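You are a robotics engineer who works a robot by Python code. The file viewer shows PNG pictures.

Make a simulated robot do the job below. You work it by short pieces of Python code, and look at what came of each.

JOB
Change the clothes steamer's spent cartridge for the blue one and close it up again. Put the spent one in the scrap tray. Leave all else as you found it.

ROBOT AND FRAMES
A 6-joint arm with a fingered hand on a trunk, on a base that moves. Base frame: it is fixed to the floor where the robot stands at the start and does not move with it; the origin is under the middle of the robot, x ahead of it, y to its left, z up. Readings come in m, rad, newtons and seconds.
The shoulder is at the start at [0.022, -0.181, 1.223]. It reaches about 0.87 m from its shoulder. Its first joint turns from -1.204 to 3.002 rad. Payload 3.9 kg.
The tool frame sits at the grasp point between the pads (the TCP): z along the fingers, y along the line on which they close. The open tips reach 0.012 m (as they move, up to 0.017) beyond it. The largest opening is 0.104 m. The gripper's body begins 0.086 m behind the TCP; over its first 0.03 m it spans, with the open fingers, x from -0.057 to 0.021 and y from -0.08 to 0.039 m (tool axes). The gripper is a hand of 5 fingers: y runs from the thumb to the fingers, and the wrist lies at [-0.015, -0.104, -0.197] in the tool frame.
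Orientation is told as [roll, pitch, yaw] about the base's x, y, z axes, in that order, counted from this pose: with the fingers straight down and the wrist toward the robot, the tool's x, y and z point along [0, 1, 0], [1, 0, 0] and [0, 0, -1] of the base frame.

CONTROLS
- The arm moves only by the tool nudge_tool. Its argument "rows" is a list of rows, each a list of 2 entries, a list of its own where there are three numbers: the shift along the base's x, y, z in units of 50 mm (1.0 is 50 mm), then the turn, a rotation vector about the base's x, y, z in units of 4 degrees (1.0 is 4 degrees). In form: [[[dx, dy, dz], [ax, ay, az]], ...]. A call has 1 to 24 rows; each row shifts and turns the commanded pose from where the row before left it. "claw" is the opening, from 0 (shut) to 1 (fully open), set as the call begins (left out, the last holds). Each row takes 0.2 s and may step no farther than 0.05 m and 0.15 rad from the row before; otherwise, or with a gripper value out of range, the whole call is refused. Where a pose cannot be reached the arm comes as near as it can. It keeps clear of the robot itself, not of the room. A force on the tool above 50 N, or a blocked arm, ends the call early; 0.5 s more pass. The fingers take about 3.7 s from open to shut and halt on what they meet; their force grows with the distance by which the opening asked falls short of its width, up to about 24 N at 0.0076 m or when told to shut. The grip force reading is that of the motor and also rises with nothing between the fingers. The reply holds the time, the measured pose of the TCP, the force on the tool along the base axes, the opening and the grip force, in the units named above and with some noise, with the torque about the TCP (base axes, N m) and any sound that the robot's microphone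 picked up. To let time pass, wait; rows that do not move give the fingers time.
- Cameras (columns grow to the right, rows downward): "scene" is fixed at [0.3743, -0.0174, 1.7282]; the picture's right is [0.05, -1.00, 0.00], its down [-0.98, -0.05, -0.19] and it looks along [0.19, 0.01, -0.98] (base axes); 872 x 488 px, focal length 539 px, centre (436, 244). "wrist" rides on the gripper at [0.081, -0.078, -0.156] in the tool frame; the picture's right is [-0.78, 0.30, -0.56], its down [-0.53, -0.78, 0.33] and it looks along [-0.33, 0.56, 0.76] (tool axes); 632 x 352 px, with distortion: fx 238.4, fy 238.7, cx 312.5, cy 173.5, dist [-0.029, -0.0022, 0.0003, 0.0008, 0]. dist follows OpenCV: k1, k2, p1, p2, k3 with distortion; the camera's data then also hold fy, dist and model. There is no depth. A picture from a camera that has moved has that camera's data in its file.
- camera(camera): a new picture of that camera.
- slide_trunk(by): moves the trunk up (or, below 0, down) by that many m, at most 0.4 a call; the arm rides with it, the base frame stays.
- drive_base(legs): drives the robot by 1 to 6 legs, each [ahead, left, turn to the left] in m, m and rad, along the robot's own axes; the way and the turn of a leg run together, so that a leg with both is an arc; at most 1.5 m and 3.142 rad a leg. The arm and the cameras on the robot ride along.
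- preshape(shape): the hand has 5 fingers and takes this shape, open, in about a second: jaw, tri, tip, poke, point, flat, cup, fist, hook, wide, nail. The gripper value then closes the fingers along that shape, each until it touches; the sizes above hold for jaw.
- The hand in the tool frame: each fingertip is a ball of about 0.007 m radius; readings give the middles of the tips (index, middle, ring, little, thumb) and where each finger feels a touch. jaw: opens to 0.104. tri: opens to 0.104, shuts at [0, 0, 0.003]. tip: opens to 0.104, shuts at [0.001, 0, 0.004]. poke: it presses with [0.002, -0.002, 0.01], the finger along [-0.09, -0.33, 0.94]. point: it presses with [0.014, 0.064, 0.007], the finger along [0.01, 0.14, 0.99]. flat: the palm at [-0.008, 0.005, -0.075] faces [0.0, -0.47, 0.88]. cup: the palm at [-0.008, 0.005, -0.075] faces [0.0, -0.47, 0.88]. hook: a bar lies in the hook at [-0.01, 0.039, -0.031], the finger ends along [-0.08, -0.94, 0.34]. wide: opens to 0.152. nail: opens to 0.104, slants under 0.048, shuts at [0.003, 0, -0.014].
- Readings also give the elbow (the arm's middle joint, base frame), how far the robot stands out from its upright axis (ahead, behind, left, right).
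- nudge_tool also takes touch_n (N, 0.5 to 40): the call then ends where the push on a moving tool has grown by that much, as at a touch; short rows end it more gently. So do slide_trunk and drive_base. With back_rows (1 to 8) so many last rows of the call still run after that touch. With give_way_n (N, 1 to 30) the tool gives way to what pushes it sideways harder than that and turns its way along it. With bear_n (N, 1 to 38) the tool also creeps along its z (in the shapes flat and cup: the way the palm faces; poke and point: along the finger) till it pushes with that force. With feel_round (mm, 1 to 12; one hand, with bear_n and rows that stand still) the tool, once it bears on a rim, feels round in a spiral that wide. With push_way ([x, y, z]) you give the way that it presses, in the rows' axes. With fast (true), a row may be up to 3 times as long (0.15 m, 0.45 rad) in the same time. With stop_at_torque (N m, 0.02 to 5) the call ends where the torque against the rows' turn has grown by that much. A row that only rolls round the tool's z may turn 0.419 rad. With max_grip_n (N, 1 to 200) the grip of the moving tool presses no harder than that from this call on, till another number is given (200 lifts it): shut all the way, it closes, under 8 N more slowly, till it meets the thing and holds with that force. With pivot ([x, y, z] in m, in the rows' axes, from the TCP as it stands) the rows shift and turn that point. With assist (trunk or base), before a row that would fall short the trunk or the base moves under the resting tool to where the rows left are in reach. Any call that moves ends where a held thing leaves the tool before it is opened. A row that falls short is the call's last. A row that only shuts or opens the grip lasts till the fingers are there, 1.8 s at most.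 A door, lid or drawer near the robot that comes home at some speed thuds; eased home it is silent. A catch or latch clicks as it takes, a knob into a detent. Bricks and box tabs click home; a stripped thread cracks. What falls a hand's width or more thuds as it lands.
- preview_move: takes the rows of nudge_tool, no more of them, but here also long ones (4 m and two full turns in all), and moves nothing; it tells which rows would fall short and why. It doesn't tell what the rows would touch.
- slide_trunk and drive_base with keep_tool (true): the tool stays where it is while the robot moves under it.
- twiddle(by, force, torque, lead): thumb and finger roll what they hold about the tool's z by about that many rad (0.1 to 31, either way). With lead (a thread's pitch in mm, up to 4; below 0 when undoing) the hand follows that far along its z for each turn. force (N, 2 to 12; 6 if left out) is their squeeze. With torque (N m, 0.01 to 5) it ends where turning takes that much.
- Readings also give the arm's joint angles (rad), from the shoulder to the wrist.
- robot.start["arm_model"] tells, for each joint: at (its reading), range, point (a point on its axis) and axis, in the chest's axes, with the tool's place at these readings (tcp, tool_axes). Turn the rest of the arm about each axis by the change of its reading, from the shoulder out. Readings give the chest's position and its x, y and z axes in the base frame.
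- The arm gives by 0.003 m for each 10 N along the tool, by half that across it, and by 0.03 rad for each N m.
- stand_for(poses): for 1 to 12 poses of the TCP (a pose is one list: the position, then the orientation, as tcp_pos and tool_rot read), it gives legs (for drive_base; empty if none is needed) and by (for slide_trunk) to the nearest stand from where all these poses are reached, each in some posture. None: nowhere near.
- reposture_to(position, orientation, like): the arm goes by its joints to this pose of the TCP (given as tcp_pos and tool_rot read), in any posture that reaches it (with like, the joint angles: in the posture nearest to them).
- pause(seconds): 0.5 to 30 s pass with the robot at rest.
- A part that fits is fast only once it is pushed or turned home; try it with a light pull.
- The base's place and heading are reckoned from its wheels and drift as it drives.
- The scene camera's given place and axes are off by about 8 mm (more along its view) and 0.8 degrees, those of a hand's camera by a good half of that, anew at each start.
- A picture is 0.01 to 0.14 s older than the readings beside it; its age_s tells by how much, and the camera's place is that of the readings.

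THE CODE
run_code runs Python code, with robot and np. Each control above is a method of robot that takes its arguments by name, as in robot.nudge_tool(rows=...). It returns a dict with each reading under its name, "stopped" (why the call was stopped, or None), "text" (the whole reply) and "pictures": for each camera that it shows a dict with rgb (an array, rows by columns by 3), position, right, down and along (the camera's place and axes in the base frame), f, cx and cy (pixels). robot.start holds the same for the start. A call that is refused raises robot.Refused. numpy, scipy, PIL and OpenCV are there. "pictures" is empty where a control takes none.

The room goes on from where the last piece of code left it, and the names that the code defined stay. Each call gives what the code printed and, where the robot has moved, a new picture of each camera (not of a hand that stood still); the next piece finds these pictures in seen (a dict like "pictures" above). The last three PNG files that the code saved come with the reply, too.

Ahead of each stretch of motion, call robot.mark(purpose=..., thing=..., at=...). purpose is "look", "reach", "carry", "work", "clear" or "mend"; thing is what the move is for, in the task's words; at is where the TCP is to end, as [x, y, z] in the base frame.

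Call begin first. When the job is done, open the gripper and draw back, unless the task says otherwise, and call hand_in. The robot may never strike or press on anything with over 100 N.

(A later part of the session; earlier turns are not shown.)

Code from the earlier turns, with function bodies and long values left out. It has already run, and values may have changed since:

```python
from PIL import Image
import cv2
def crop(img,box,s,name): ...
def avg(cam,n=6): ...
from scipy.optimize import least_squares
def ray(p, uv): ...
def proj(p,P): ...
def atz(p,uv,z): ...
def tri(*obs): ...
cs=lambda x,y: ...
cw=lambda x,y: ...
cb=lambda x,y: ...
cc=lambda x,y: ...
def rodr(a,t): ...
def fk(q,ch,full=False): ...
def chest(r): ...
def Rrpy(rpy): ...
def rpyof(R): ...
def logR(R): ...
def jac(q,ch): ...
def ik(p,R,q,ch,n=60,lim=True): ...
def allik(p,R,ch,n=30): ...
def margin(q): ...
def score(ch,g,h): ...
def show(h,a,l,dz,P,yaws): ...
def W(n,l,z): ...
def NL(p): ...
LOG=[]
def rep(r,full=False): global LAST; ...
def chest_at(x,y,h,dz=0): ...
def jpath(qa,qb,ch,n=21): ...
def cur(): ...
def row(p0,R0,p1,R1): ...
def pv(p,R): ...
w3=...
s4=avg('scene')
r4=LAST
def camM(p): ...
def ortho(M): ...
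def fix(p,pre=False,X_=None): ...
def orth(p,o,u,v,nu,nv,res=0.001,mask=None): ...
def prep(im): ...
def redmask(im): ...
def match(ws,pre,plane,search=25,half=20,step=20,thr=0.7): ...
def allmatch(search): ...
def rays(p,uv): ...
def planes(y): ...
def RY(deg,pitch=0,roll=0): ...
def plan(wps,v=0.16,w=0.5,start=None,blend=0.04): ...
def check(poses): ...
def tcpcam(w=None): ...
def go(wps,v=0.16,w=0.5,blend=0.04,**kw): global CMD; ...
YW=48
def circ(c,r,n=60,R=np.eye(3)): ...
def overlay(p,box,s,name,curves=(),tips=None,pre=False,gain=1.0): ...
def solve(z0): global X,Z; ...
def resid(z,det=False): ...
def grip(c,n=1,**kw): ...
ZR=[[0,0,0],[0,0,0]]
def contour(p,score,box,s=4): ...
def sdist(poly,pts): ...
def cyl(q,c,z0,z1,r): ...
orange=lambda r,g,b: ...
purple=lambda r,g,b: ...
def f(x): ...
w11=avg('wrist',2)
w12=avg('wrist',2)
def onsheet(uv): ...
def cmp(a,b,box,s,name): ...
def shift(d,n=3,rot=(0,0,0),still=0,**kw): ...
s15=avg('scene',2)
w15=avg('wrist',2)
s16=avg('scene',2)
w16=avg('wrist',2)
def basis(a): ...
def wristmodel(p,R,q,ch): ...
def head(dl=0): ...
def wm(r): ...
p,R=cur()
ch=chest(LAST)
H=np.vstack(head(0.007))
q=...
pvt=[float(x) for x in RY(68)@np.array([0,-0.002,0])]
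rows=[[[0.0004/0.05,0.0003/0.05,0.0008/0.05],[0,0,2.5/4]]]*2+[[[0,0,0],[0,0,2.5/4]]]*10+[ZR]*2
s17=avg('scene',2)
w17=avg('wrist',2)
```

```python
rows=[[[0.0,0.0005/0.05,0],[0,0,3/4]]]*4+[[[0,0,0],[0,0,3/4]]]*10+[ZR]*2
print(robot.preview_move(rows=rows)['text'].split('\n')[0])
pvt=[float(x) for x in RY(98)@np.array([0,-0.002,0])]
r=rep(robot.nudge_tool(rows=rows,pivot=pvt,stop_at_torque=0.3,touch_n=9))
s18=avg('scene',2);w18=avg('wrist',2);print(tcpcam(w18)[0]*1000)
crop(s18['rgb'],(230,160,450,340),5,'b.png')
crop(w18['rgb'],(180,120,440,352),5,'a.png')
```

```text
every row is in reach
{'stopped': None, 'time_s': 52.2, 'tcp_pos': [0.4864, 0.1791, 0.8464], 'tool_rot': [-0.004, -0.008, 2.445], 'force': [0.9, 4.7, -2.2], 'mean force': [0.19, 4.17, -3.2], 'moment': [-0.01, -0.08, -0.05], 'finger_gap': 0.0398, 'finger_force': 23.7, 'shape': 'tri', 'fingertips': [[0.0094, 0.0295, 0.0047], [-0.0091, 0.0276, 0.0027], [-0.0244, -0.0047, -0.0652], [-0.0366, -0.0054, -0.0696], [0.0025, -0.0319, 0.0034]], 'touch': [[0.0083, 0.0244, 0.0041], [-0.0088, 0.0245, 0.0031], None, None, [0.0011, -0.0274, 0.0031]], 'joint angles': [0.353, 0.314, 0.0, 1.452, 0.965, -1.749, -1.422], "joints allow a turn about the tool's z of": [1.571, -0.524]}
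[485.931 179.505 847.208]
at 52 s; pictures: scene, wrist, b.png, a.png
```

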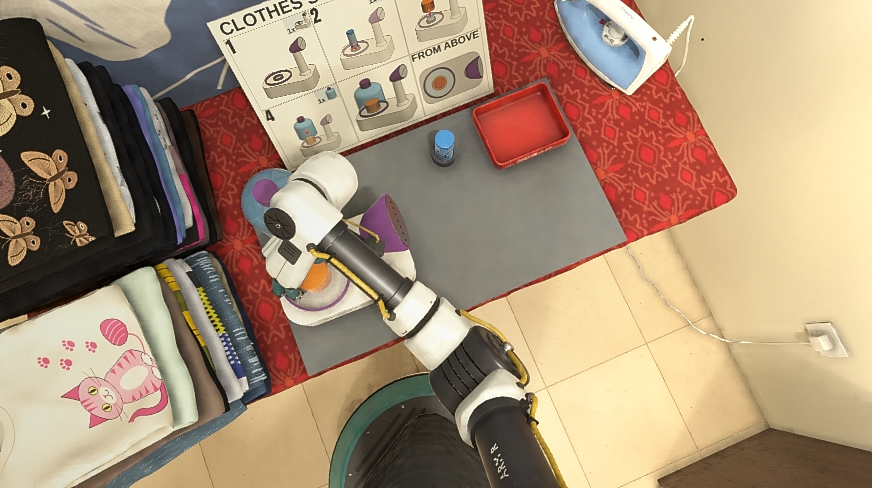

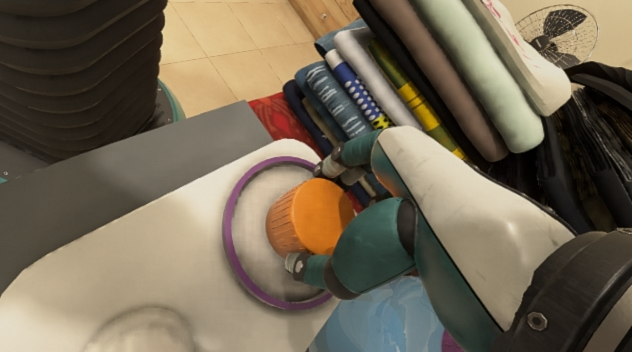

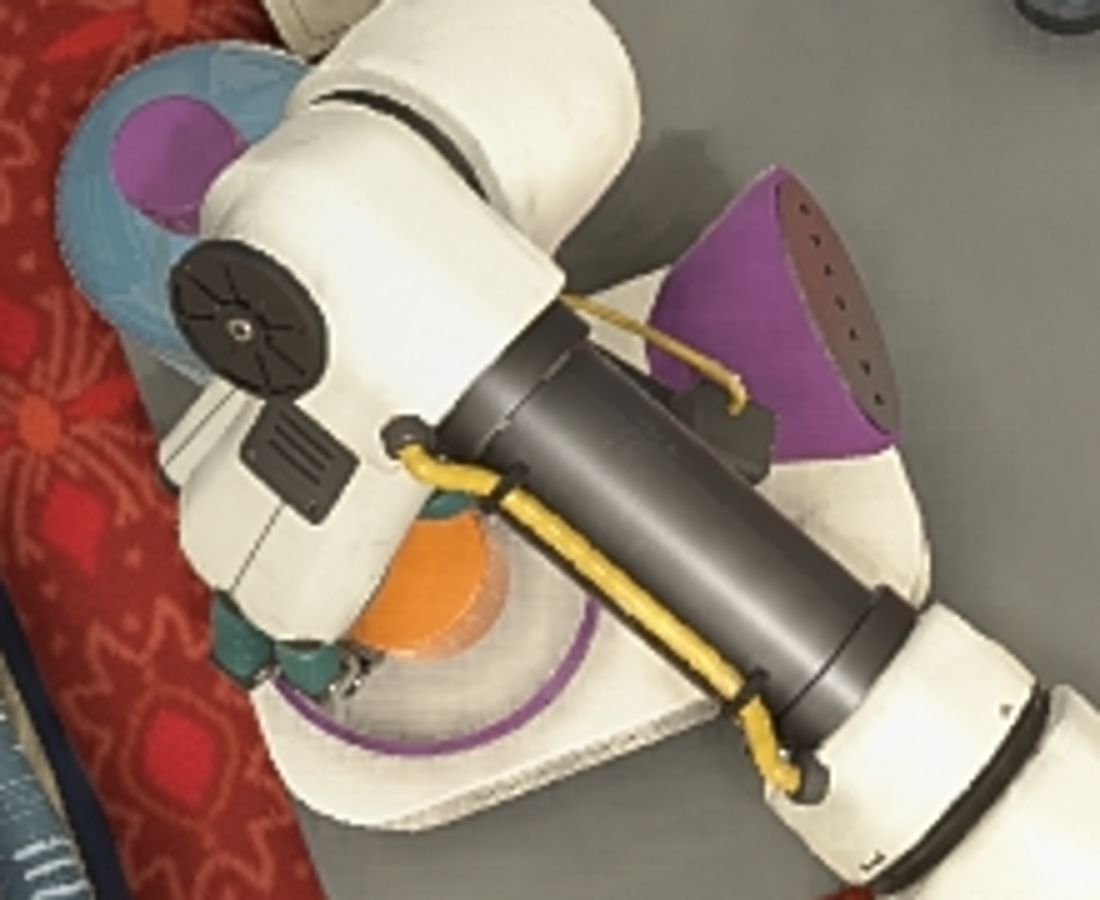

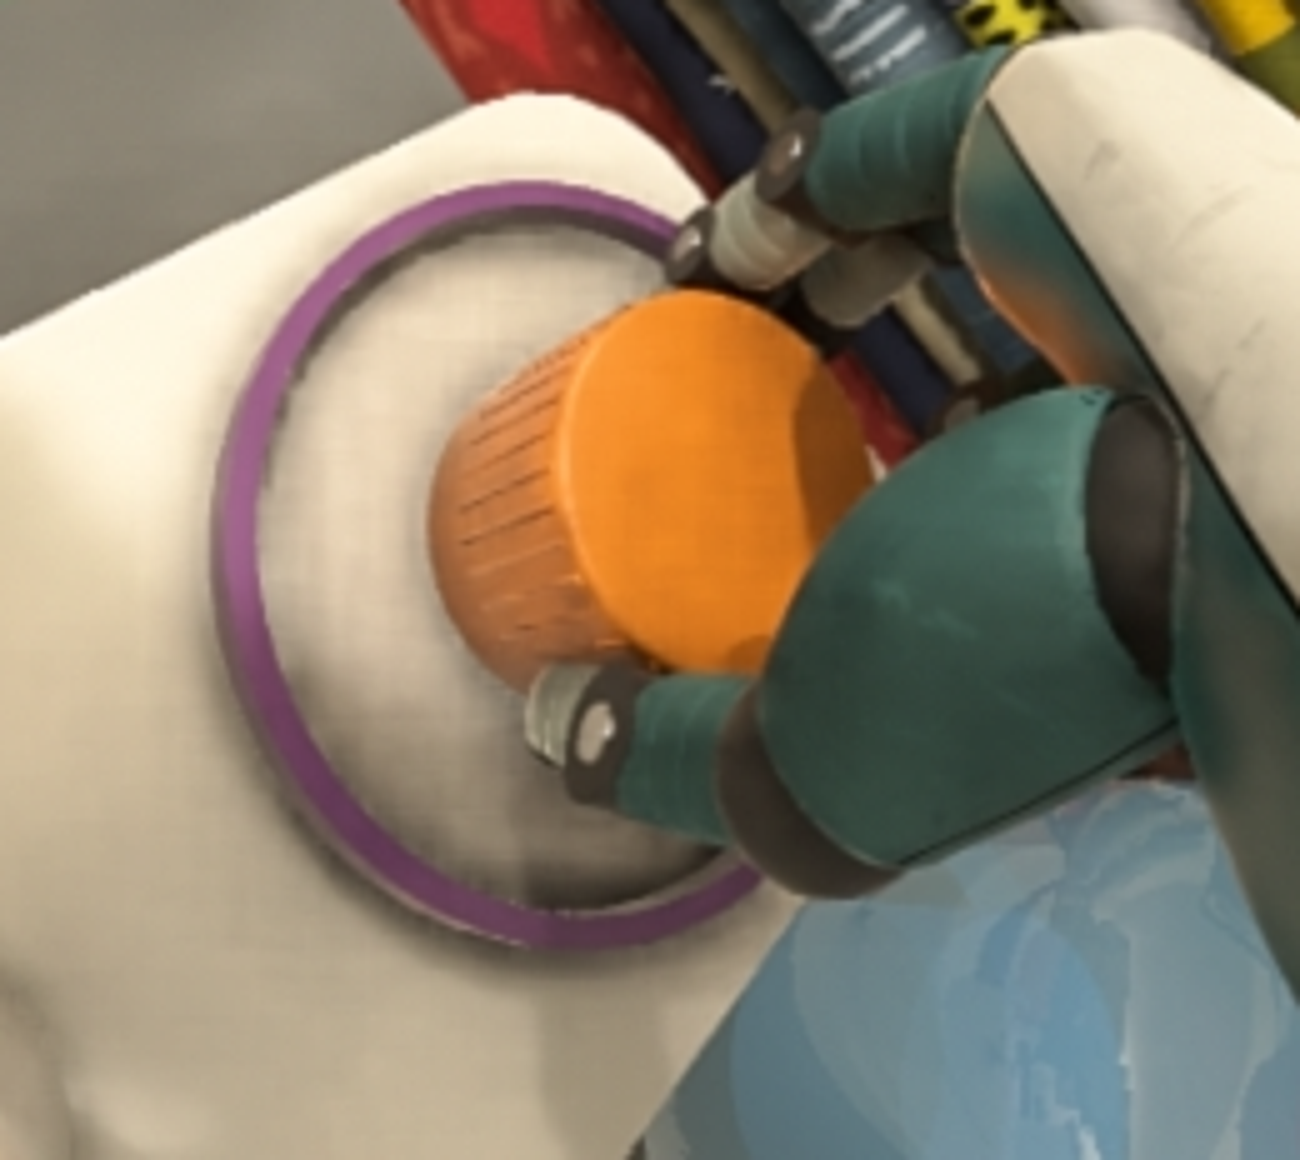

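```python
from scipy.ndimage import map_coordinates, gaussian_filter1d
def edges(p,q,C,ctr,chan,rng_=3.0,sel=None):
    """subpixel outward falling edges of chan along normals of projected curve C"""
    uv=proj(q,C);t=np.gradient(uv,axis=0);n=np.stack([t[:,1],-t[:,0]],1);n/=np.linalg.norm(n,axis=1,keepdims=True)
    n*=np.sign(((uv-proj(q,ctr))*n).sum(1))[:,None];s=np.arange(-rng_,rng_+.01,0.1);out=[]
    for i,(u,m) in enumerate(zip(uv,n)):
        if sel is not None and not sel(u,m):continue
        P=u+s[:,None]*m;g=gaussian_filter1d(map_coordinates(chan,[P[:,1]-0.5,P[:,0]-0.5],order=1),6,order=1)
        k=g.argmin()
        if 0<k<len(s)-1: out.append(np.r_[P[k],-g[k]])
    out=np.array(out);return out[out[:,2]>0.5*np.median(out[:,2])][:,:2]
def caprise(w,c0=(0.488,0.177),zt=0.8655,show=None):
    q=fix(w);im=w['rgb'].astype(float)+8;L=np.log(im)
    pc=(L[...,0]+L[...,2])/2-L[...,1];oc=L[...,0]-L[...,2]
    x=np.array([c0[0],c0[1],0.8305,zt])
    for rg in(5,2.5,2):
        e1=edges(w,q,circ(x[:3],0.0603,200),x[:3],pc,rg,lambda u,m:u[0]<308 or (u[1]>295 and u[0]<322))
        ct=[x[0],x[1],x[3]]
        e2=edges(w,q,circ(ct,0.0275,200),ct,oc,rg,lambda u,m:m[0]>-0.1 and u[1]<213)
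        f=lambda x:np.r_[sdist(cyl(q,x,x[2]-0.008,x[2],0.0603),e1),sdist(cyl(q,x,x[3]-0.02,x[3],0.0275),e2)]
        so=least_squares(f,x,loss='soft_l1',f_scale=0.3,x_scale=0.001);x=so.x
    t,R=tcpcam(w)
    print('centre',(x[:3]*1000).round(1),'cap top over ring %.2f mm'%((x[3]-x[2])*1000),'res %.2f'%np.median(np.abs(so.fun)),'in tool',(R.T@(x[:3]-t)*1000).round(1))
    return x
caprise(w11,(0.488,0.1685));caprise(w12,(0.488,0.1685))
for w in(w15,w16,w17,w18):caprise(w)
```

```text
centre [490.2 167.8 830.6] cap top over ring 31.38 mm res 0.31 in tool [-1.2 -0.8 13.3]
centre [490.8 168.2 830.9] cap top over ring 31.64 mm res 0.30 in tool [-0.6 -1.2 13.9]
centre [489.7 176.1 830.5] cap top over ring 31.69 mm res 0.28 in tool [-0.2 -1.2 14.4]
centre [488.7 176.7 832. ] cap top over ring 31.58 mm res 0.35 in tool [-0.8 -0.8 14.2]
centre [489.1 178.3 831.7] cap top over ring 33.36 mm res 0.62 in tool [-0.4 -0.4 14.7]
centre [486.7 179.  832.5] cap top over ring 31.83 mm res 0.25 in tool [-0.1 -1.  14.7]
at 52 s; pictures: none, as the robot has not moved
```

```python
r=shift([0,0.001,0.008],6,touch_n=6)
w19=avg('wrist',2);caprise(w19)
```

```text
{'stopped': None, 'time_s': 53.9, 'tcp_pos': [0.4868, 0.1781, 0.8505], 'tool_rot': [0.001, -0.009, 2.443], 'force': [0.9, 1.0, -15.1], 'moment': [0.11, 0.06, -0.03], 'finger_gap': 0.0398, 'finger_force': 23.8, 'shape': 'tri', 'fingertips': [[0.0094, 0.0295, 0.0047], [-0.009, 0.0279, 0.0044], [-0.0244, -0.0047, -0.0652], [-0.0366, -0.0054, -0.0696], [-0.0002, -0.0324, 0.0033]], 'touch': [[0.0091, 0.0246, 0.0041], [-0.0091, 0.0242, 0.0043], None, None, [0.0004, -0.0264, 0.0031]], 'joint angles': [0.347, 0.318, 0.0, 1.47, 0.974, -1.759, -1.405], "joints allow a turn about the tool's z of": [1.571, -0.349]}
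  cam-tcp [0.486, 0.178, 0.8483] [ 0.002 -0.009  2.443]
centre [487.  178.1 832.7] cap top over ring 36.17 mm res 0.28 in tool [-0.7 -0.9 15.6]
at 54 s; pictures: scene, wrist
```

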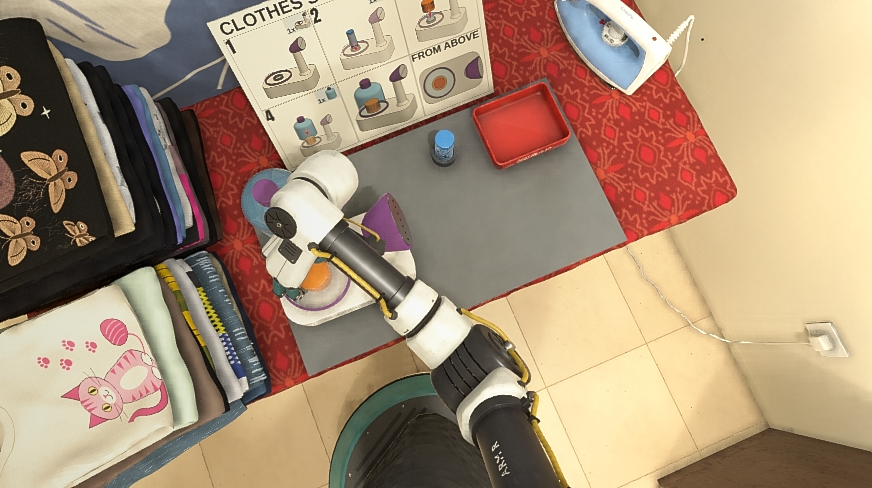

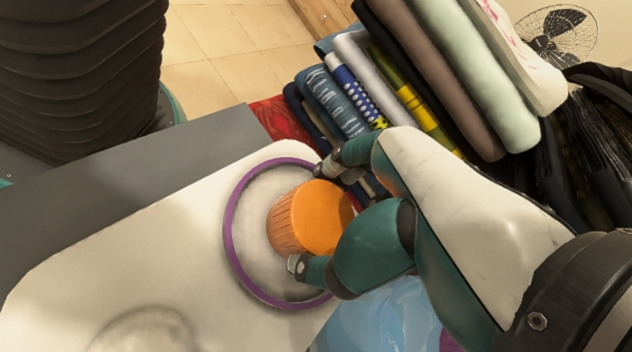

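```python
YT=np.array([48,68,98,140.]);OFF=np.array([[0,0],[0.35,0.9],[-0.4,2.8],[-1.7,3.7]])/1000
def off(y): return np.array([np.interp(y,YT,OFF[:,0]),np.interp(y,YT,OFF[:,1]),0])
def turnrows(y0,y1,step,dz=0,dz0=0):
    n=int(np.ceil(abs(y1-y0)/step))+1;k=np.arange(n);sp=np.minimum(1,np.minimum(k+1,n-k)/2.0);f=np.r_[0,np.cumsum(sp)]/sp.sum()
    ys=y0+(y1-y0)*f;zs=dz*f+dz0*np.minimum(1,np.arange(n+1)/3)
    return [[[float(x) for x in (off(ys[i+1])-off(ys[i])+[0,0,zs[i+1]-zs[i]])/0.05],[0,0,float(ys[i+1]-ys[i])/4]] for i in range(n)]
def brief(r):
    global LAST
    LAST=r;LOG.append({k:v for k,v in r.items() if k!='pictures'})
    known=('pictures','text','stands out','chest axes','chest position','robot x, y, heading','trunk travel left (down, up)','elbow','shape','fingertips','joint angles',"joints allow a turn about the tool's z of",'touch')
    print({k:v for k,v in r.items() if k not in known and not k.startswith('stopped in')});return r
brief(robot.nudge_tool(rows=[[[0,0,-0.06],[0,0,0]]]*3))
brief(robot.nudge_tool(rows=[ZR],claw=0.68))
r=brief(robot.nudge_tool(rows=turnrows(140,48,8)))
w20=avg('wrist',2);caprise(w20)
assert not r['stopped']
brief(robot.nudge_tool(rows=[ZR],claw=0))
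w21=avg('wrist',2);caprise(w21)
r=brief(robot.nudge_tool(rows=turnrows(48,140,6,dz=0.0008,dz0=0.0015)+[ZR]*2,stop_at_torque=0.4))
w22=avg('wrist',2);caprise(w22)
TURN=184
Image.fromarray(np.hstack([np.array(Image.fromarray(w['rgb']).crop((215,145,365,315)).resize((750,850),Image.BICUBIC)) for w in(w21,w22)])).save('a.png')
```

```text
{'stopped': None, 'time_s': 54.9, 'tcp_pos': [0.4874, 0.1816, 0.8467], 'tool_rot': [-0.002, -0.005, 2.444], 'force': [-1.7, -0.3, -0.4], 'moment': [-0.03, -0.04, 0.04], 'finger_gap': 0.0399, 'finger_force': 23.8}
{'stopped': None, 'time_s': 58.2, 'tcp_pos': [0.4864, 0.1778, 0.8499], 'tool_rot': [-0.001, -0.005, 2.443], 'force': [0.0, 0.5, -0.7], 'mean force': [0.24, 0.1, -2.38], 'moment': [-0.02, 0.02, -0.01], 'finger_gap': 0.0713, 'finger_force': 0.1}
{'stopped': None, 'time_s': 61.2, 'tcp_pos': [0.4875, 0.1751, 0.8416], 'tool_rot': [0.005, -0.002, 0.84], 'force': [-0.5, 0.6, -0.1], 'moment': [0.0, -0.04, 0.02], 'finger_gap': 0.0713, 'finger_force': 0.1}
centre [487.7 176.1 830.8] cap top over ring 33.00 mm res 0.27 in tool [-0.1  1.1  9.6]
{'stopped': None, 'time_s': 63.7, 'tcp_pos': [0.4878, 0.175, 0.8418], 'tool_rot': [0.002, -0.009, 0.841], 'force': [-0.4, -1.1, 3.2], 'mean force': [0.4, 0.15, 0.36], 'moment': [-0.01, 0.01, 0.01], 'finger_gap': 0.0425, 'finger_force': 23.8}
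centre [487.4 176.1 831.9] cap top over ring 31.24 mm res 0.54 in tool [-0.2  1.2  8.5]
{'stopped': None, 'time_s': 68.0, 'tcp_pos': [0.486, 0.1802, 0.8421], 'tool_rot': [0.0, -0.007, 2.442], 'force': [1.2, 1.4, -1.6], 'mean force': [0.47, 0.68, -0.96], 'moment': [0.0, 0.0, -0.08], 'finger_gap': 0.0413, 'finger_force': 23.8}
centre [485.6 178.6 830.8] cap top over ring 36.99 mm res 0.35 in tool [-0.   0.3 10.4]
at 68 s; pictures: scene, wrist, a.png
```

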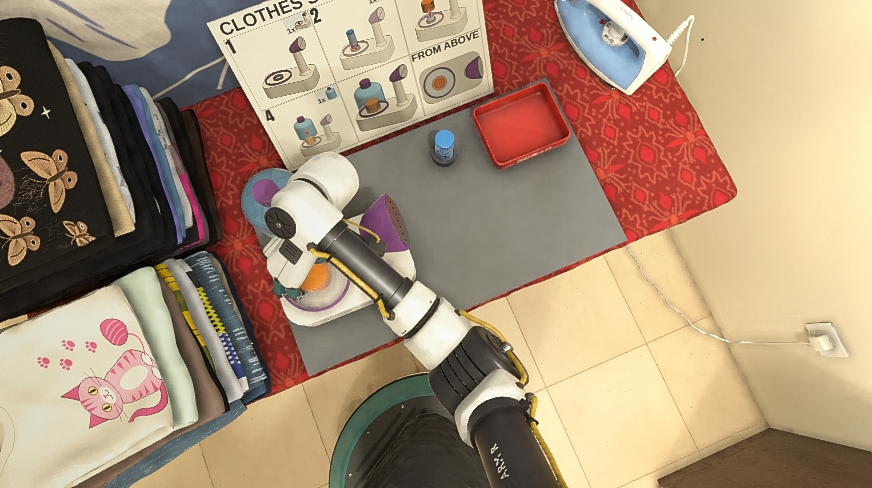

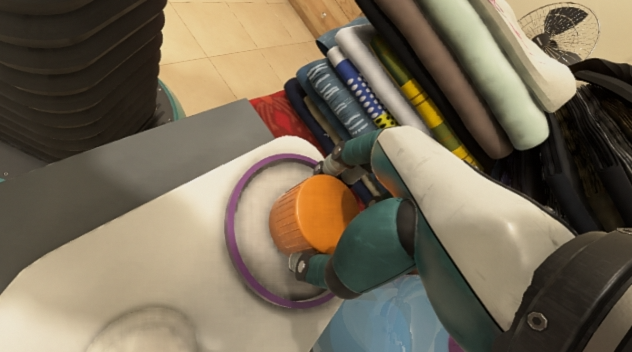

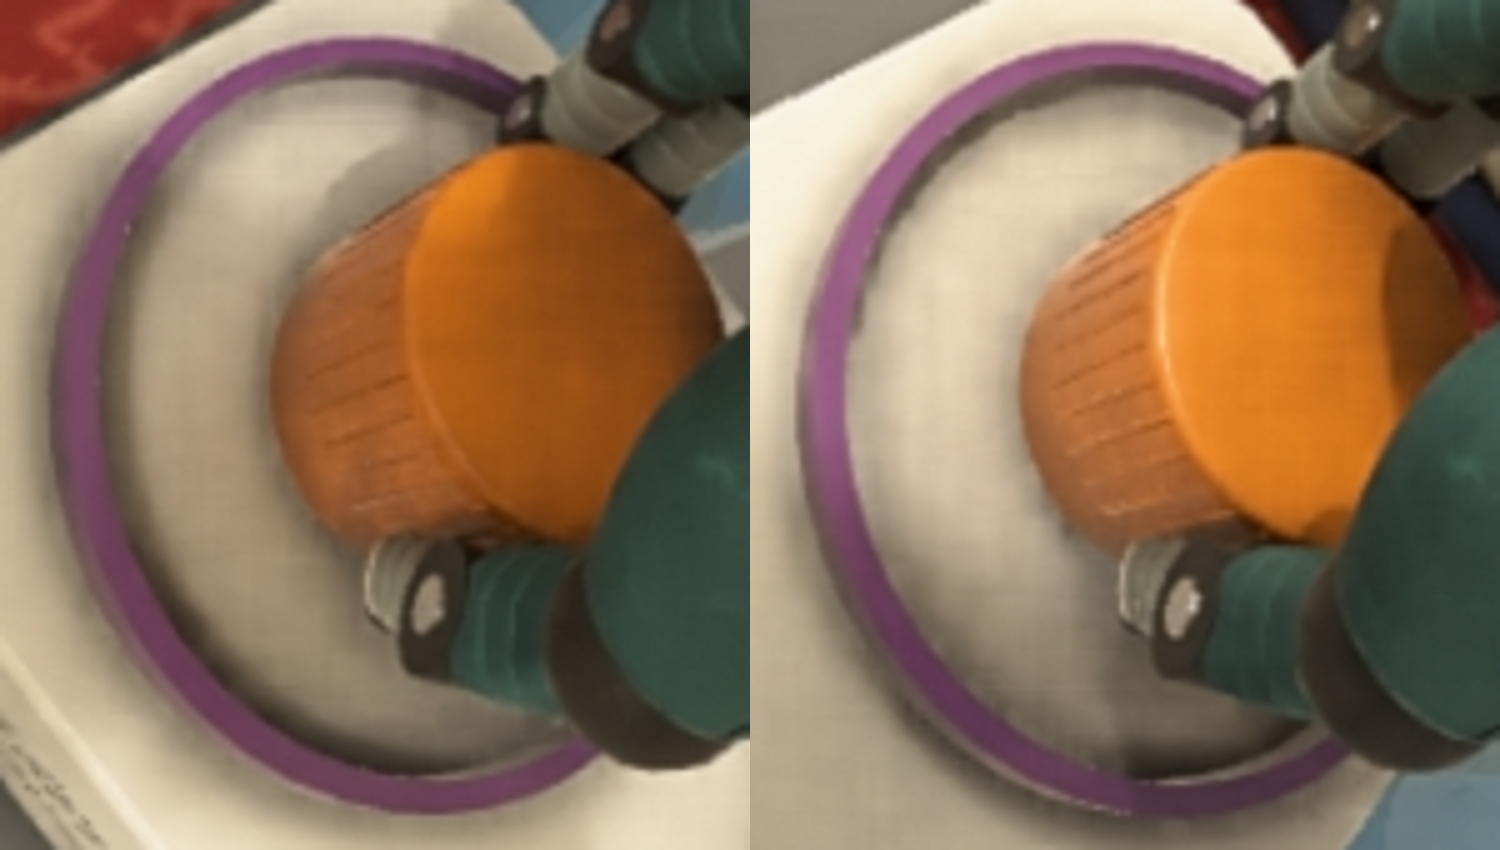

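```python
r=brief(robot.nudge_tool(rows=[[[0,0,0.02],[0,0,0]]]*2+[ZR]*2))
w23=avg('wrist',2);caprise(w23)
```

```text
{'stopped': None, 'time_s': 68.9, 'tcp_pos': [0.4859, 0.1801, 0.8424], 'tool_rot': [0.002, -0.007, 2.44], 'force': [2.3, 1.9, -5.3], 'mean force': [1.89, 1.9, -5.17], 'moment': [-0.01, -0.02, -0.06], 'finger_gap': 0.0414, 'finger_force': 23.7}
centre [485.7 178.6 830.9] cap top over ring 37.06 mm res 0.37 in tool [-0.3  0.2 10.6]
at 69 s; pictures: scene, wrist
```

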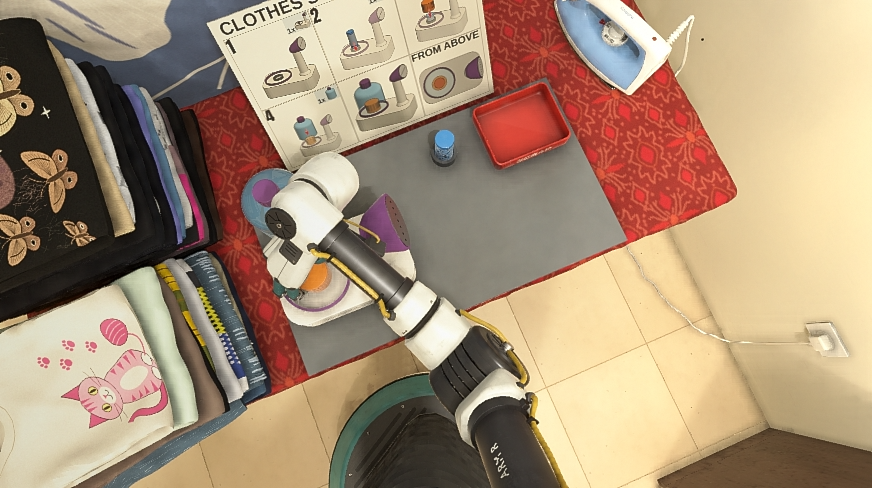

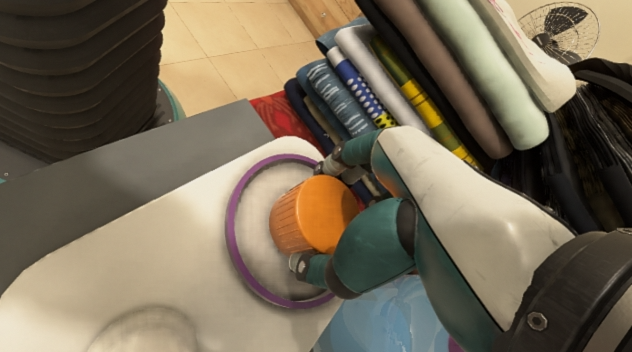

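```python
def unscrew(dzback=0.0,dz0=0.003):
    global TURN,wa,wb
    brief(robot.nudge_tool(rows=[ZR],claw=0.66))
    r=brief(robot.nudge_tool(rows=turnrows(140,48,8,dz=dzback)))
    assert not r['stopped']
    caprise(avg('wrist',1))
    brief(robot.nudge_tool(rows=[ZR],claw=0))
    wa=avg('wrist',2);caprise(wa)
    r=brief(robot.nudge_tool(rows=turnrows(48,140,7,dz=0.0009,dz0=dz0)+[ZR]*2,stop_at_torque=0.4))
    wb=avg('wrist',2);caprise(wb);TURN+=92;print('turned',TURN)
    Image.fromarray(np.hstack([np.array(Image.fromarray(w['rgb']).crop((215,145,365,315)).resize((600,680),Image.BICUBIC)) for w in(wa,wb)])).save('a.png')
unscrew(0.001)
```

```text
{'stopped': None, 'time_s': 71.0, 'tcp_pos': [0.486, 0.1802, 0.8426], 'tool_rot': [0.002, -0.009, 2.442], 'force': [0.5, 0.2, 0.8], 'mean force': [0.38, 0.36, -0.32], 'moment': [0.01, -0.01, -0.01], 'finger_gap': 0.0705, 'finger_force': 0.0}
{'stopped': None, 'time_s': 74.2, 'tcp_pos': [0.4869, 0.1754, 0.8478], 'tool_rot': [0.0, -0.003, 0.841], 'force': [0.5, 0.4, -0.7], 'moment': [-0.03, 0.02, 0.01], 'finger_gap': 0.0702, 'finger_force': 0.1}
centre [488.3 175.5 831.4] cap top over ring 33.53 mm res 0.23 in tool [ 1.   1.4 16.2]
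{'stopped': None, 'time_s': 76.2, 'tcp_pos': [0.488, 0.1751, 0.8468], 'tool_rot': [0.002, -0.004, 0.841], 'force': [0.2, 0.4, 0.5], 'mean force': [0.64, 0.32, 0.03], 'moment': [0.01, -0.01, 0.06], 'finger_gap': 0.0415, 'finger_force': 23.9}
centre [488.4 175.1 831.3] cap top over ring 36.01 mm res 0.57 in tool [ 1.1  1.1 15.4]
{'stopped': None, 'time_s': 79.8, 'tcp_pos': [0.4861, 0.1789, 0.8484], 'tool_rot': [-0.005, -0.008, 2.447], 'force': [0.6, 1.9, -6.4], 'mean force': [2.21, 2.62, -7.49], 'moment': [-0.03, -0.03, -0.03], 'finger_gap': 0.0408, 'finger_force': 24.5}
centre [485.6 179.6 831.1] cap top over ring 33.47 mm res 0.22 in tool [ 0.4  0.3 16.5]
turned 276
at 80 s; pictures: scene, wrist, a.png
```

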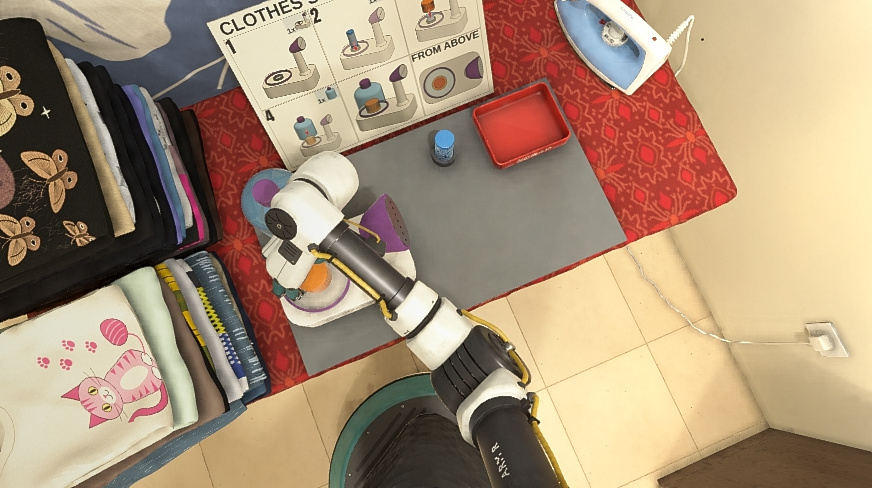

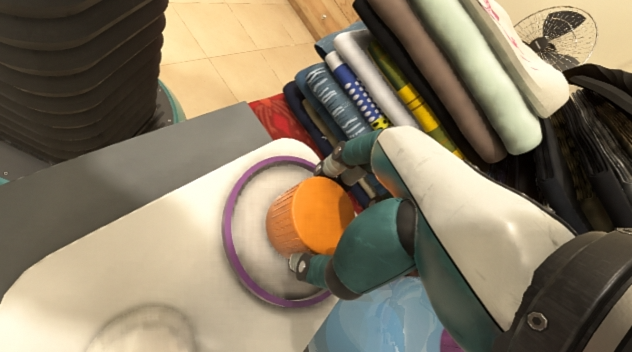

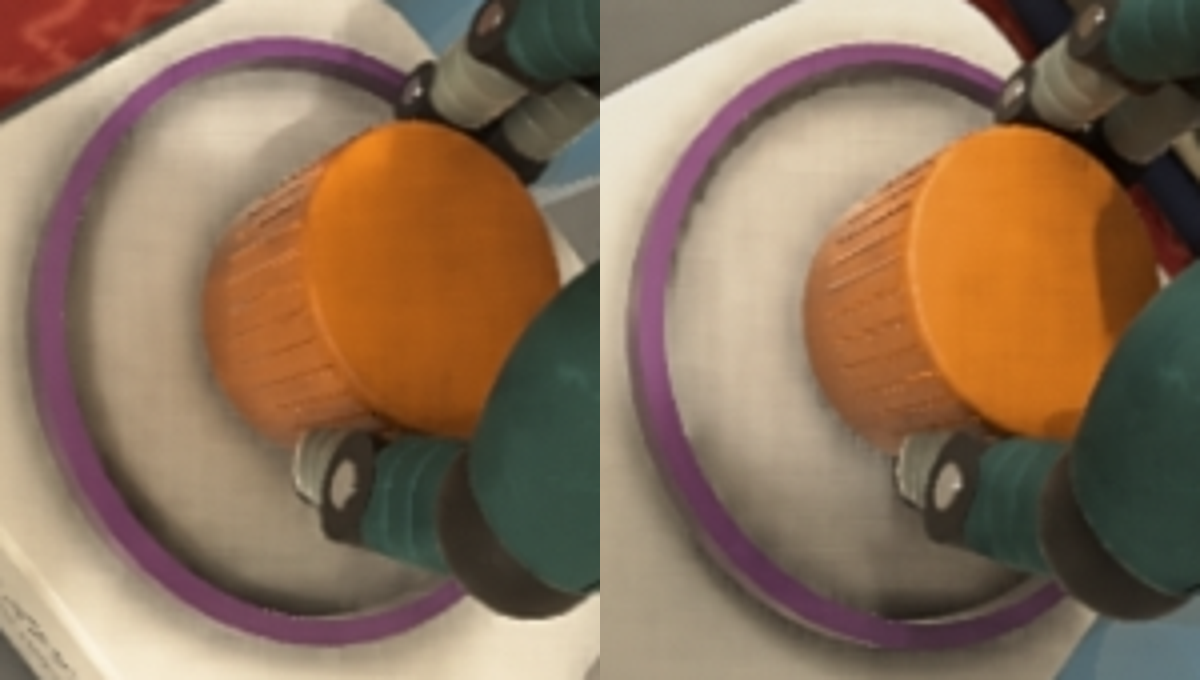

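```python
def ecc(a,b,mask):
    A=cv2.GaussianBlur(np.log(a['rgb'].astype(np.float32)+8),(0,0),0.8);B=cv2.GaussianBlur(np.log(b['rgb'].astype(np.float32)+8),(0,0),0.8)
    fa=A[...,0]-A[...,1];fb=B[...,0]-B[...,1];yy,xx=np.nonzero(mask)
    f=lambda d:map_coordinates(fb,[yy+d[1],xx+d[0]],order=1,output=float)*d[2]+d[3]-fa[yy,xx]
    return least_squares(f,[0.1,0.1,1,0],loss='soft_l1',f_scale=0.05,diff_step=1e-3).x[:2]
mr=np.zeros((352,632),bool);mr[185:280,215:245]=1
mc=np.zeros((352,632),bool);mc[205:245,260:276]=1
for n,w in dict(w11=w11,w12=w12,w16=w16,w17=w17,w18=w18,w19=w19,w21=w21,w22=w22,wa=wa,wb=wb).items():
    a,b=ecc(w15,w,mr),ecc(w15,w,mc);print(n,a,b,b-a)
q=fix(w15);c=np.array([.4897,.1761,.8225])
for dz in(0,0.001):print(proj(q,circ(c+[0,0,dz],0.028))[:,0].min(),proj(q,circ(c+[0,0,dz+0.008],0.0603))[:,0].min())
cmp(w15,wa,(215,145,365,315),6,'a.png')
```

```text
w11 [ 1.834 -0.246] [1.736 0.155] [-0.098  0.401]
w12 [0.633 0.129] [0.665 0.372] [0.032 0.243]
w16 [ 1.155 -0.455] [ 0.785 -0.78 ] [-0.37  -0.325]
w17 [ 0.648 -0.89 ] [ 0.728 -0.725] [0.081 0.165]
w18 [-0.134 -0.214] [ 0.434 -1.509] [ 0.568 -1.295]
w19 [0.261 0.854] [ 0.715 -0.779] [ 0.453 -1.633]
w21 [ 3.074 -4.483] [ 3.8   -3.777] [0.726 0.705]
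w22 [ 2.376 -3.127] [ 3.627 -4.401] [ 1.252 -1.274]
wa [-0.155 -3.219] [ 0.195 -2.946] [0.35  0.274]
wb [-0.3 -1.6] [ 0.591 -3.149] [ 0.891 -1.548]
266.54238457784265 226.7611707762456
267.06529569087536 227.16699339636483
at 80 s; pictures: a.png
```

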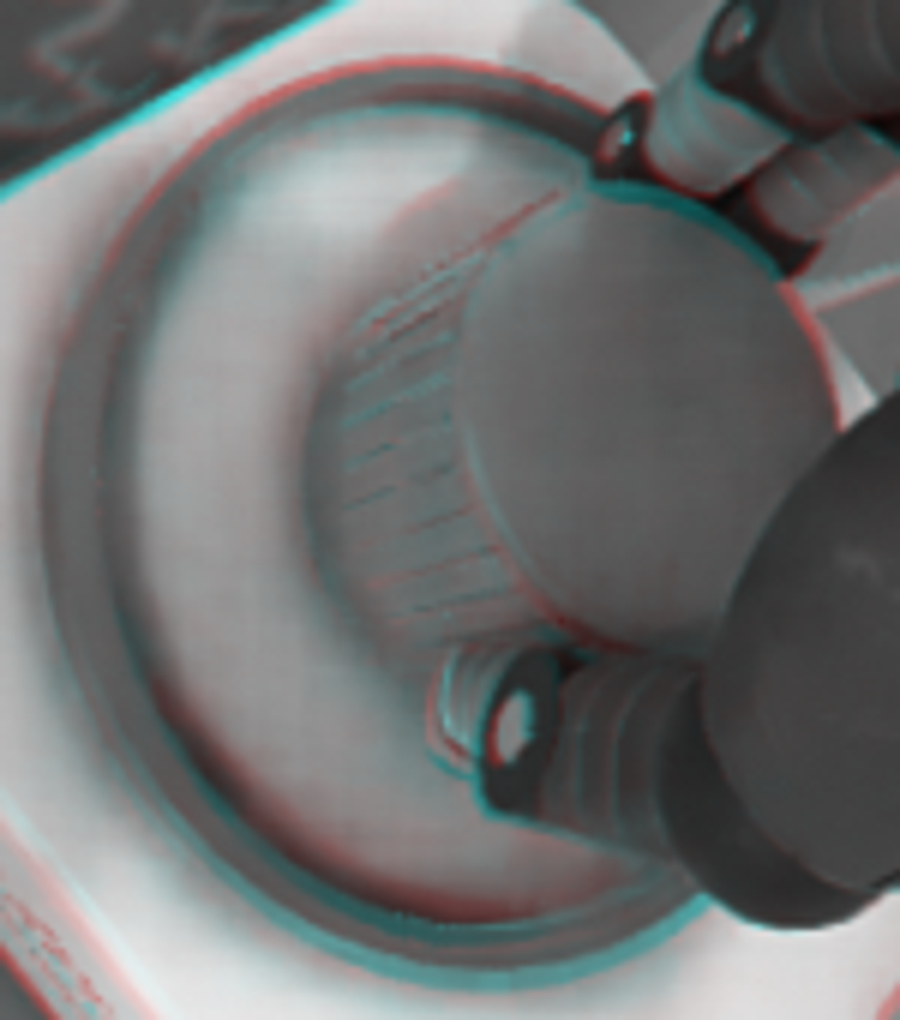

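```python
unscrew(-0.004,0.0025)
```

```text
{'stopped': None, 'time_s': 81.9, 'tcp_pos': [0.4866, 0.1792, 0.8484], 'tool_rot': [-0.003, -0.008, 2.447], 'force': [-0.1, 0.0, 0.3], 'mean force': [-0.03, 0.33, -0.65], 'moment': [0.0, -0.01, 0.01], 'finger_gap': 0.0698, 'finger_force': 0.0}
{'stopped': None, 'time_s': 85.5, 'tcp_pos': [0.4881, 0.1755, 0.8455], 'tool_rot': [-0.002, -0.002, 0.834], 'force': [-0.7, -0.3, -0.2], 'moment': [-0.04, -0.01, 0.01], 'finger_gap': 0.0693, 'finger_force': 0.1}
centre [486.8 176.3 831.5] cap top over ring 33.67 mm res 0.42 in tool [ 1.2  0.7 13.6]
{'stopped': None, 'time_s': 87.2, 'tcp_pos': [0.4884, 0.1752, 0.8453], 'tool_rot': [-0.002, 0.0, 0.834], 'force': [0.7, -1.9, -0.7], 'mean force': [0.38, -0.12, 0.11], 'moment': [-0.03, 0.0, 0.0], 'finger_gap': 0.0414, 'finger_force': 25.0}
centre [487.  176.3 832.2] cap top over ring 32.87 mm res 0.62 in tool [ 1.4  1.  12.6]
{'stopped': None, 'time_s': 90.8, 'tcp_pos': [0.4836, 0.1799, 0.8477], 'tool_rot': [-0.004, -0.005, 2.445], 'force': [0.1, 4.8, -10.5], 'mean force': [-0.66, 4.7, -10.36], 'moment': [0.0, -0.05, -0.05], 'finger_gap': 0.0391, 'finger_force': 24.0}
centre [483.3 178.7 832.7] cap top over ring 34.35 mm res 0.22 in tool [ 1.8  0.7 15.4]
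turned 368
at 91 s; pictures: scene, wrist, a.png
```

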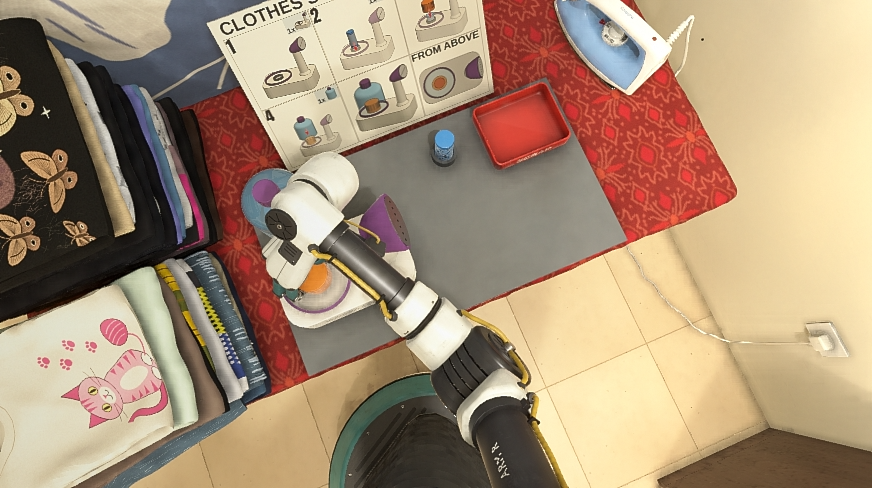

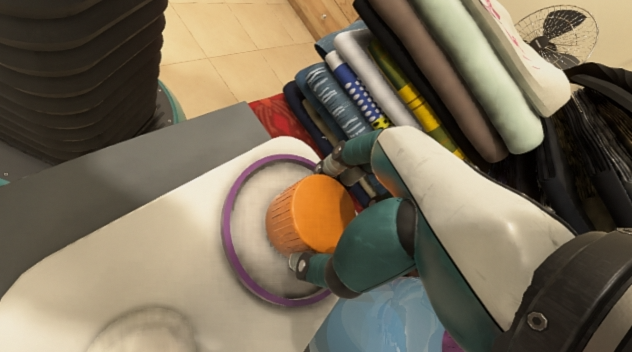

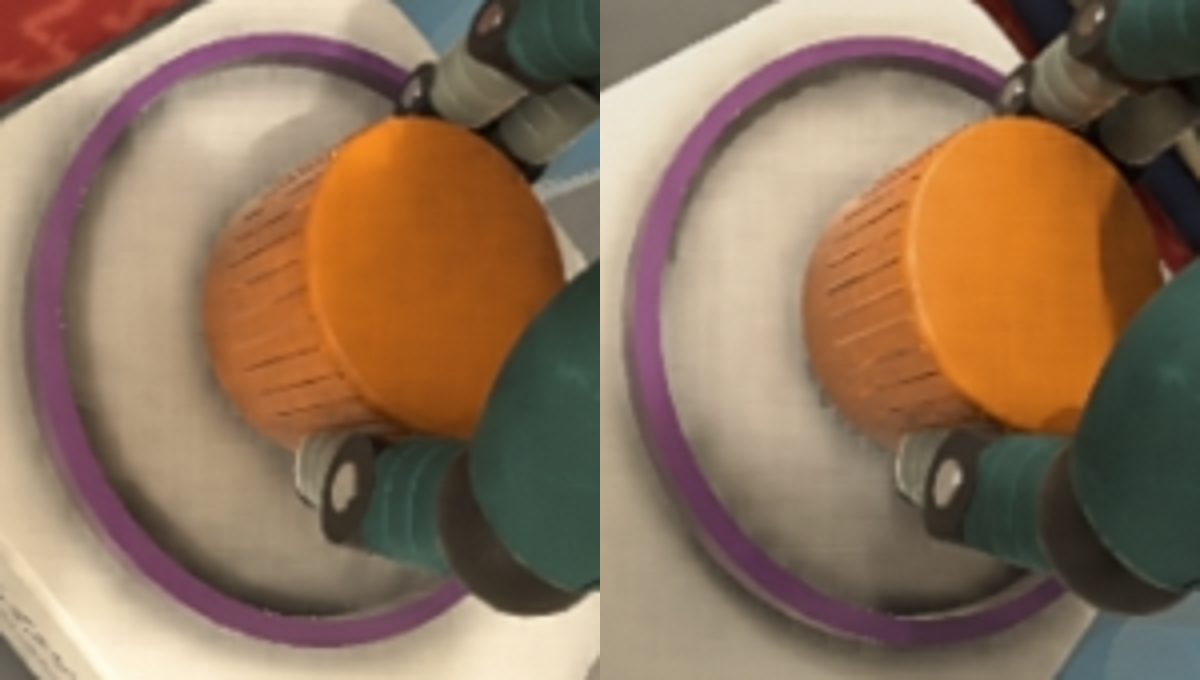

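```python
def addshift(rows,d):
    n=len(rows);return [[[a+float(x)/0.05/n for a,x in zip(r[0],d)],r[1]] for r in rows]
def unscrew(d=(0,0,0),dz0=0.0015):
    global TURN,wa,wb
    brief(robot.nudge_tool(rows=[ZR],claw=0.66))
    r=brief(robot.nudge_tool(rows=addshift(turnrows(140,48,8),d)))
    assert not r['stopped']
    caprise(avg('wrist',1),(0.486,0.177))
    brief(robot.nudge_tool(rows=[ZR],claw=0))
    wa=avg('wrist',2);caprise(wa,(0.486,0.177))
    r=brief(robot.nudge_tool(rows=turnrows(48,140,7,dz=0.0005,dz0=dz0)+[ZR]*2,stop_at_torque=0.4))
    wb=avg('wrist',2);caprise(wb,(0.484,0.179));TURN+=92;print('turned',TURN)
    Image.fromarray(np.hstack([np.array(Image.fromarray(w['rgb']).crop((215,145,365,315)).resize((600,680),Image.BICUBIC)) for w in(wa,wb)])).save('a.png')
unscrew((-0.0012,0.0018,-0.003))
cmp(s18,avg('scene',1),(230,160,450,340),4,'b.png')
```

```text
{'stopped': None, 'time_s': 93.7, 'tcp_pos': [0.4844, 0.18, 0.8475], 'tool_rot': [0.005, -0.003, 2.439], 'force': [-0.2, -1.2, 0.5], 'mean force': [-0.05, 0.12, -0.29], 'moment': [-0.01, 0.0, 0.02], 'finger_gap': 0.0702, 'finger_force': 0.1}
{'stopped': None, 'time_s': 97.3, 'tcp_pos': [0.4867, 0.1762, 0.8491], 'tool_rot': [0.004, -0.002, 0.84], 'force': [0.3, 0.2, 0.1], 'moment': [-0.01, 0.02, -0.02], 'finger_gap': 0.0702, 'finger_force': 0.1}
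centre [484.9 175.9 830.8] cap top over ring 35.22 mm res 0.27 in tool [-0.4 -2.1 16.9]
{'stopped': None, 'time_s': 99.2, 'tcp_pos': [0.487, 0.1766, 0.8471], 'tool_rot': [0.002, -0.002, 0.84], 'force': [0.4, -1.6, 0.8], 'mean force': [0.2, -0.21, 0.04], 'moment': [0.0, 0.01, -0.03], 'finger_gap': 0.0398, 'finger_force': 23.5}
centre [485.3 175.3 830.7] cap top over ring 36.45 mm res 0.75 in tool [ 0.1 -1.5 15.3]
{'stopped': None, 'time_s': 102.8, 'tcp_pos': [0.4843, 0.1809, 0.8501], 'tool_rot': [-0.006, -0.008, 2.442], 'force': [-4.3, -0.8, -2.2], 'mean force': [-4.76, -0.21, -1.96], 'moment': [0.04, 0.06, -0.07], 'finger_gap': 0.0375, 'finger_force': 23.7}
centre [484.  178.6 830.7] cap top over ring 40.55 mm res 0.37 in tool [ 1.6 -1.6 17.2]
turned 460
at 103 s; pictures: scene, wrist, a.png, b.png
```

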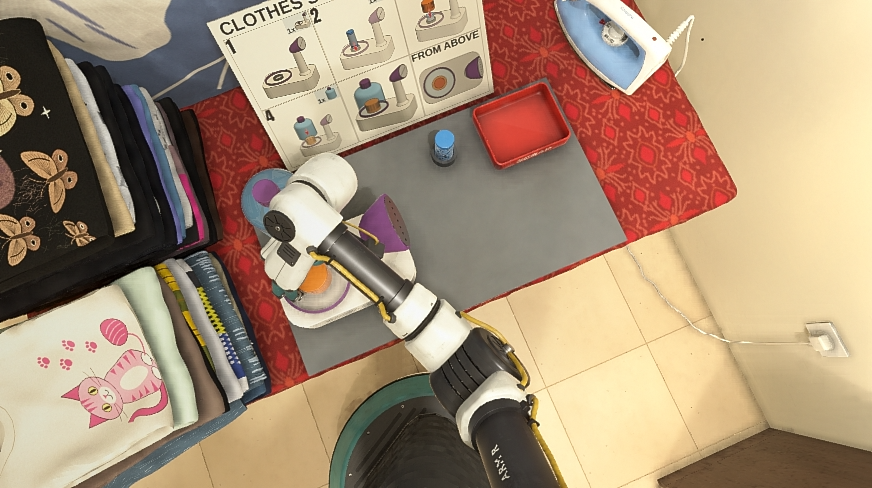

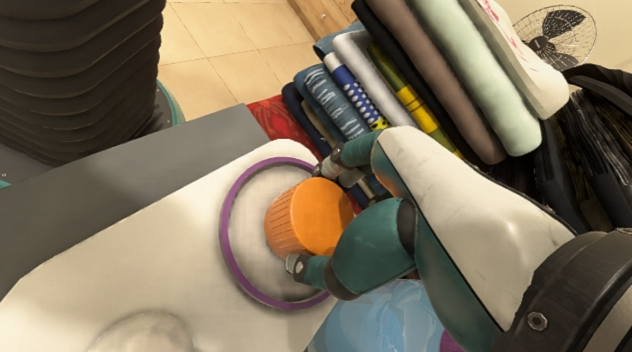

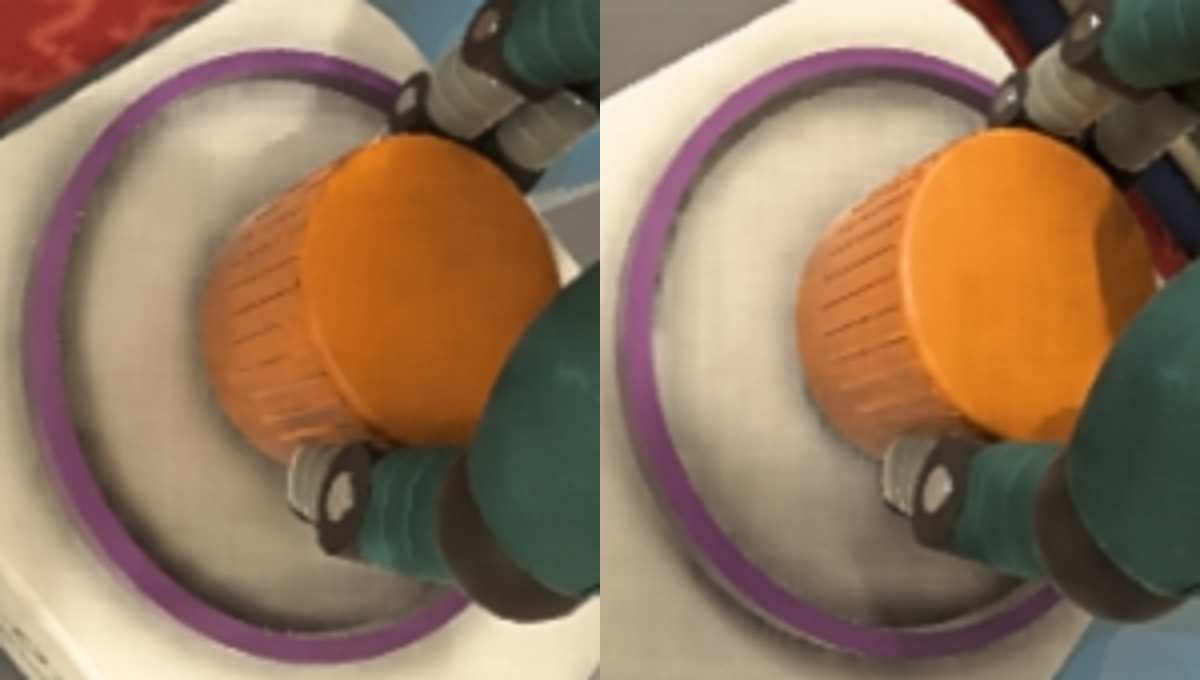

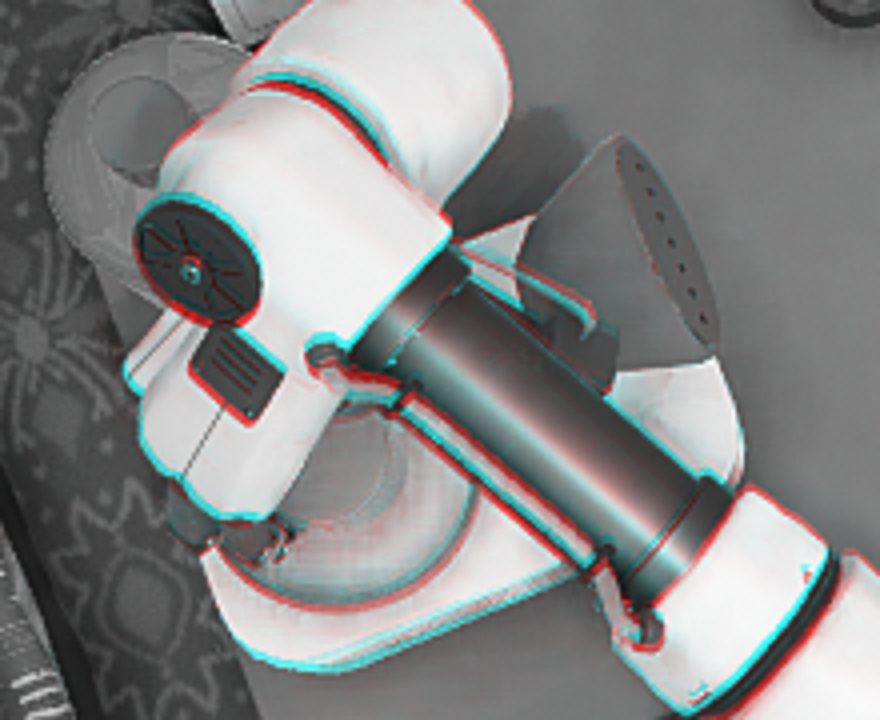

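```python
r=brief(robot.nudge_tool(rows=[[[-0.013,0,0.028],[0,0,0]]]*2+[ZR]*2))
w24=avg('wrist',2);caprise(w24,(0.484,0.179),0.869)
```

```text
{'stopped': None, 'time_s': 103.7, 'tcp_pos': [0.4839, 0.1808, 0.8506], 'tool_rot': [-0.001, -0.006, 2.441], 'force': [-2.1, 0.7, -8.0], 'mean force': [-3.19, 0.31, -6.85], 'moment': [0.03, 0.02, -0.04], 'finger_gap': 0.0371, 'finger_force': 24.1}
centre [483.3 178.3 830.7] cap top over ring 40.56 mm res 0.45 in tool [ 1.2 -1.7 17.6]
at 104 s; pictures: scene, wrist
```

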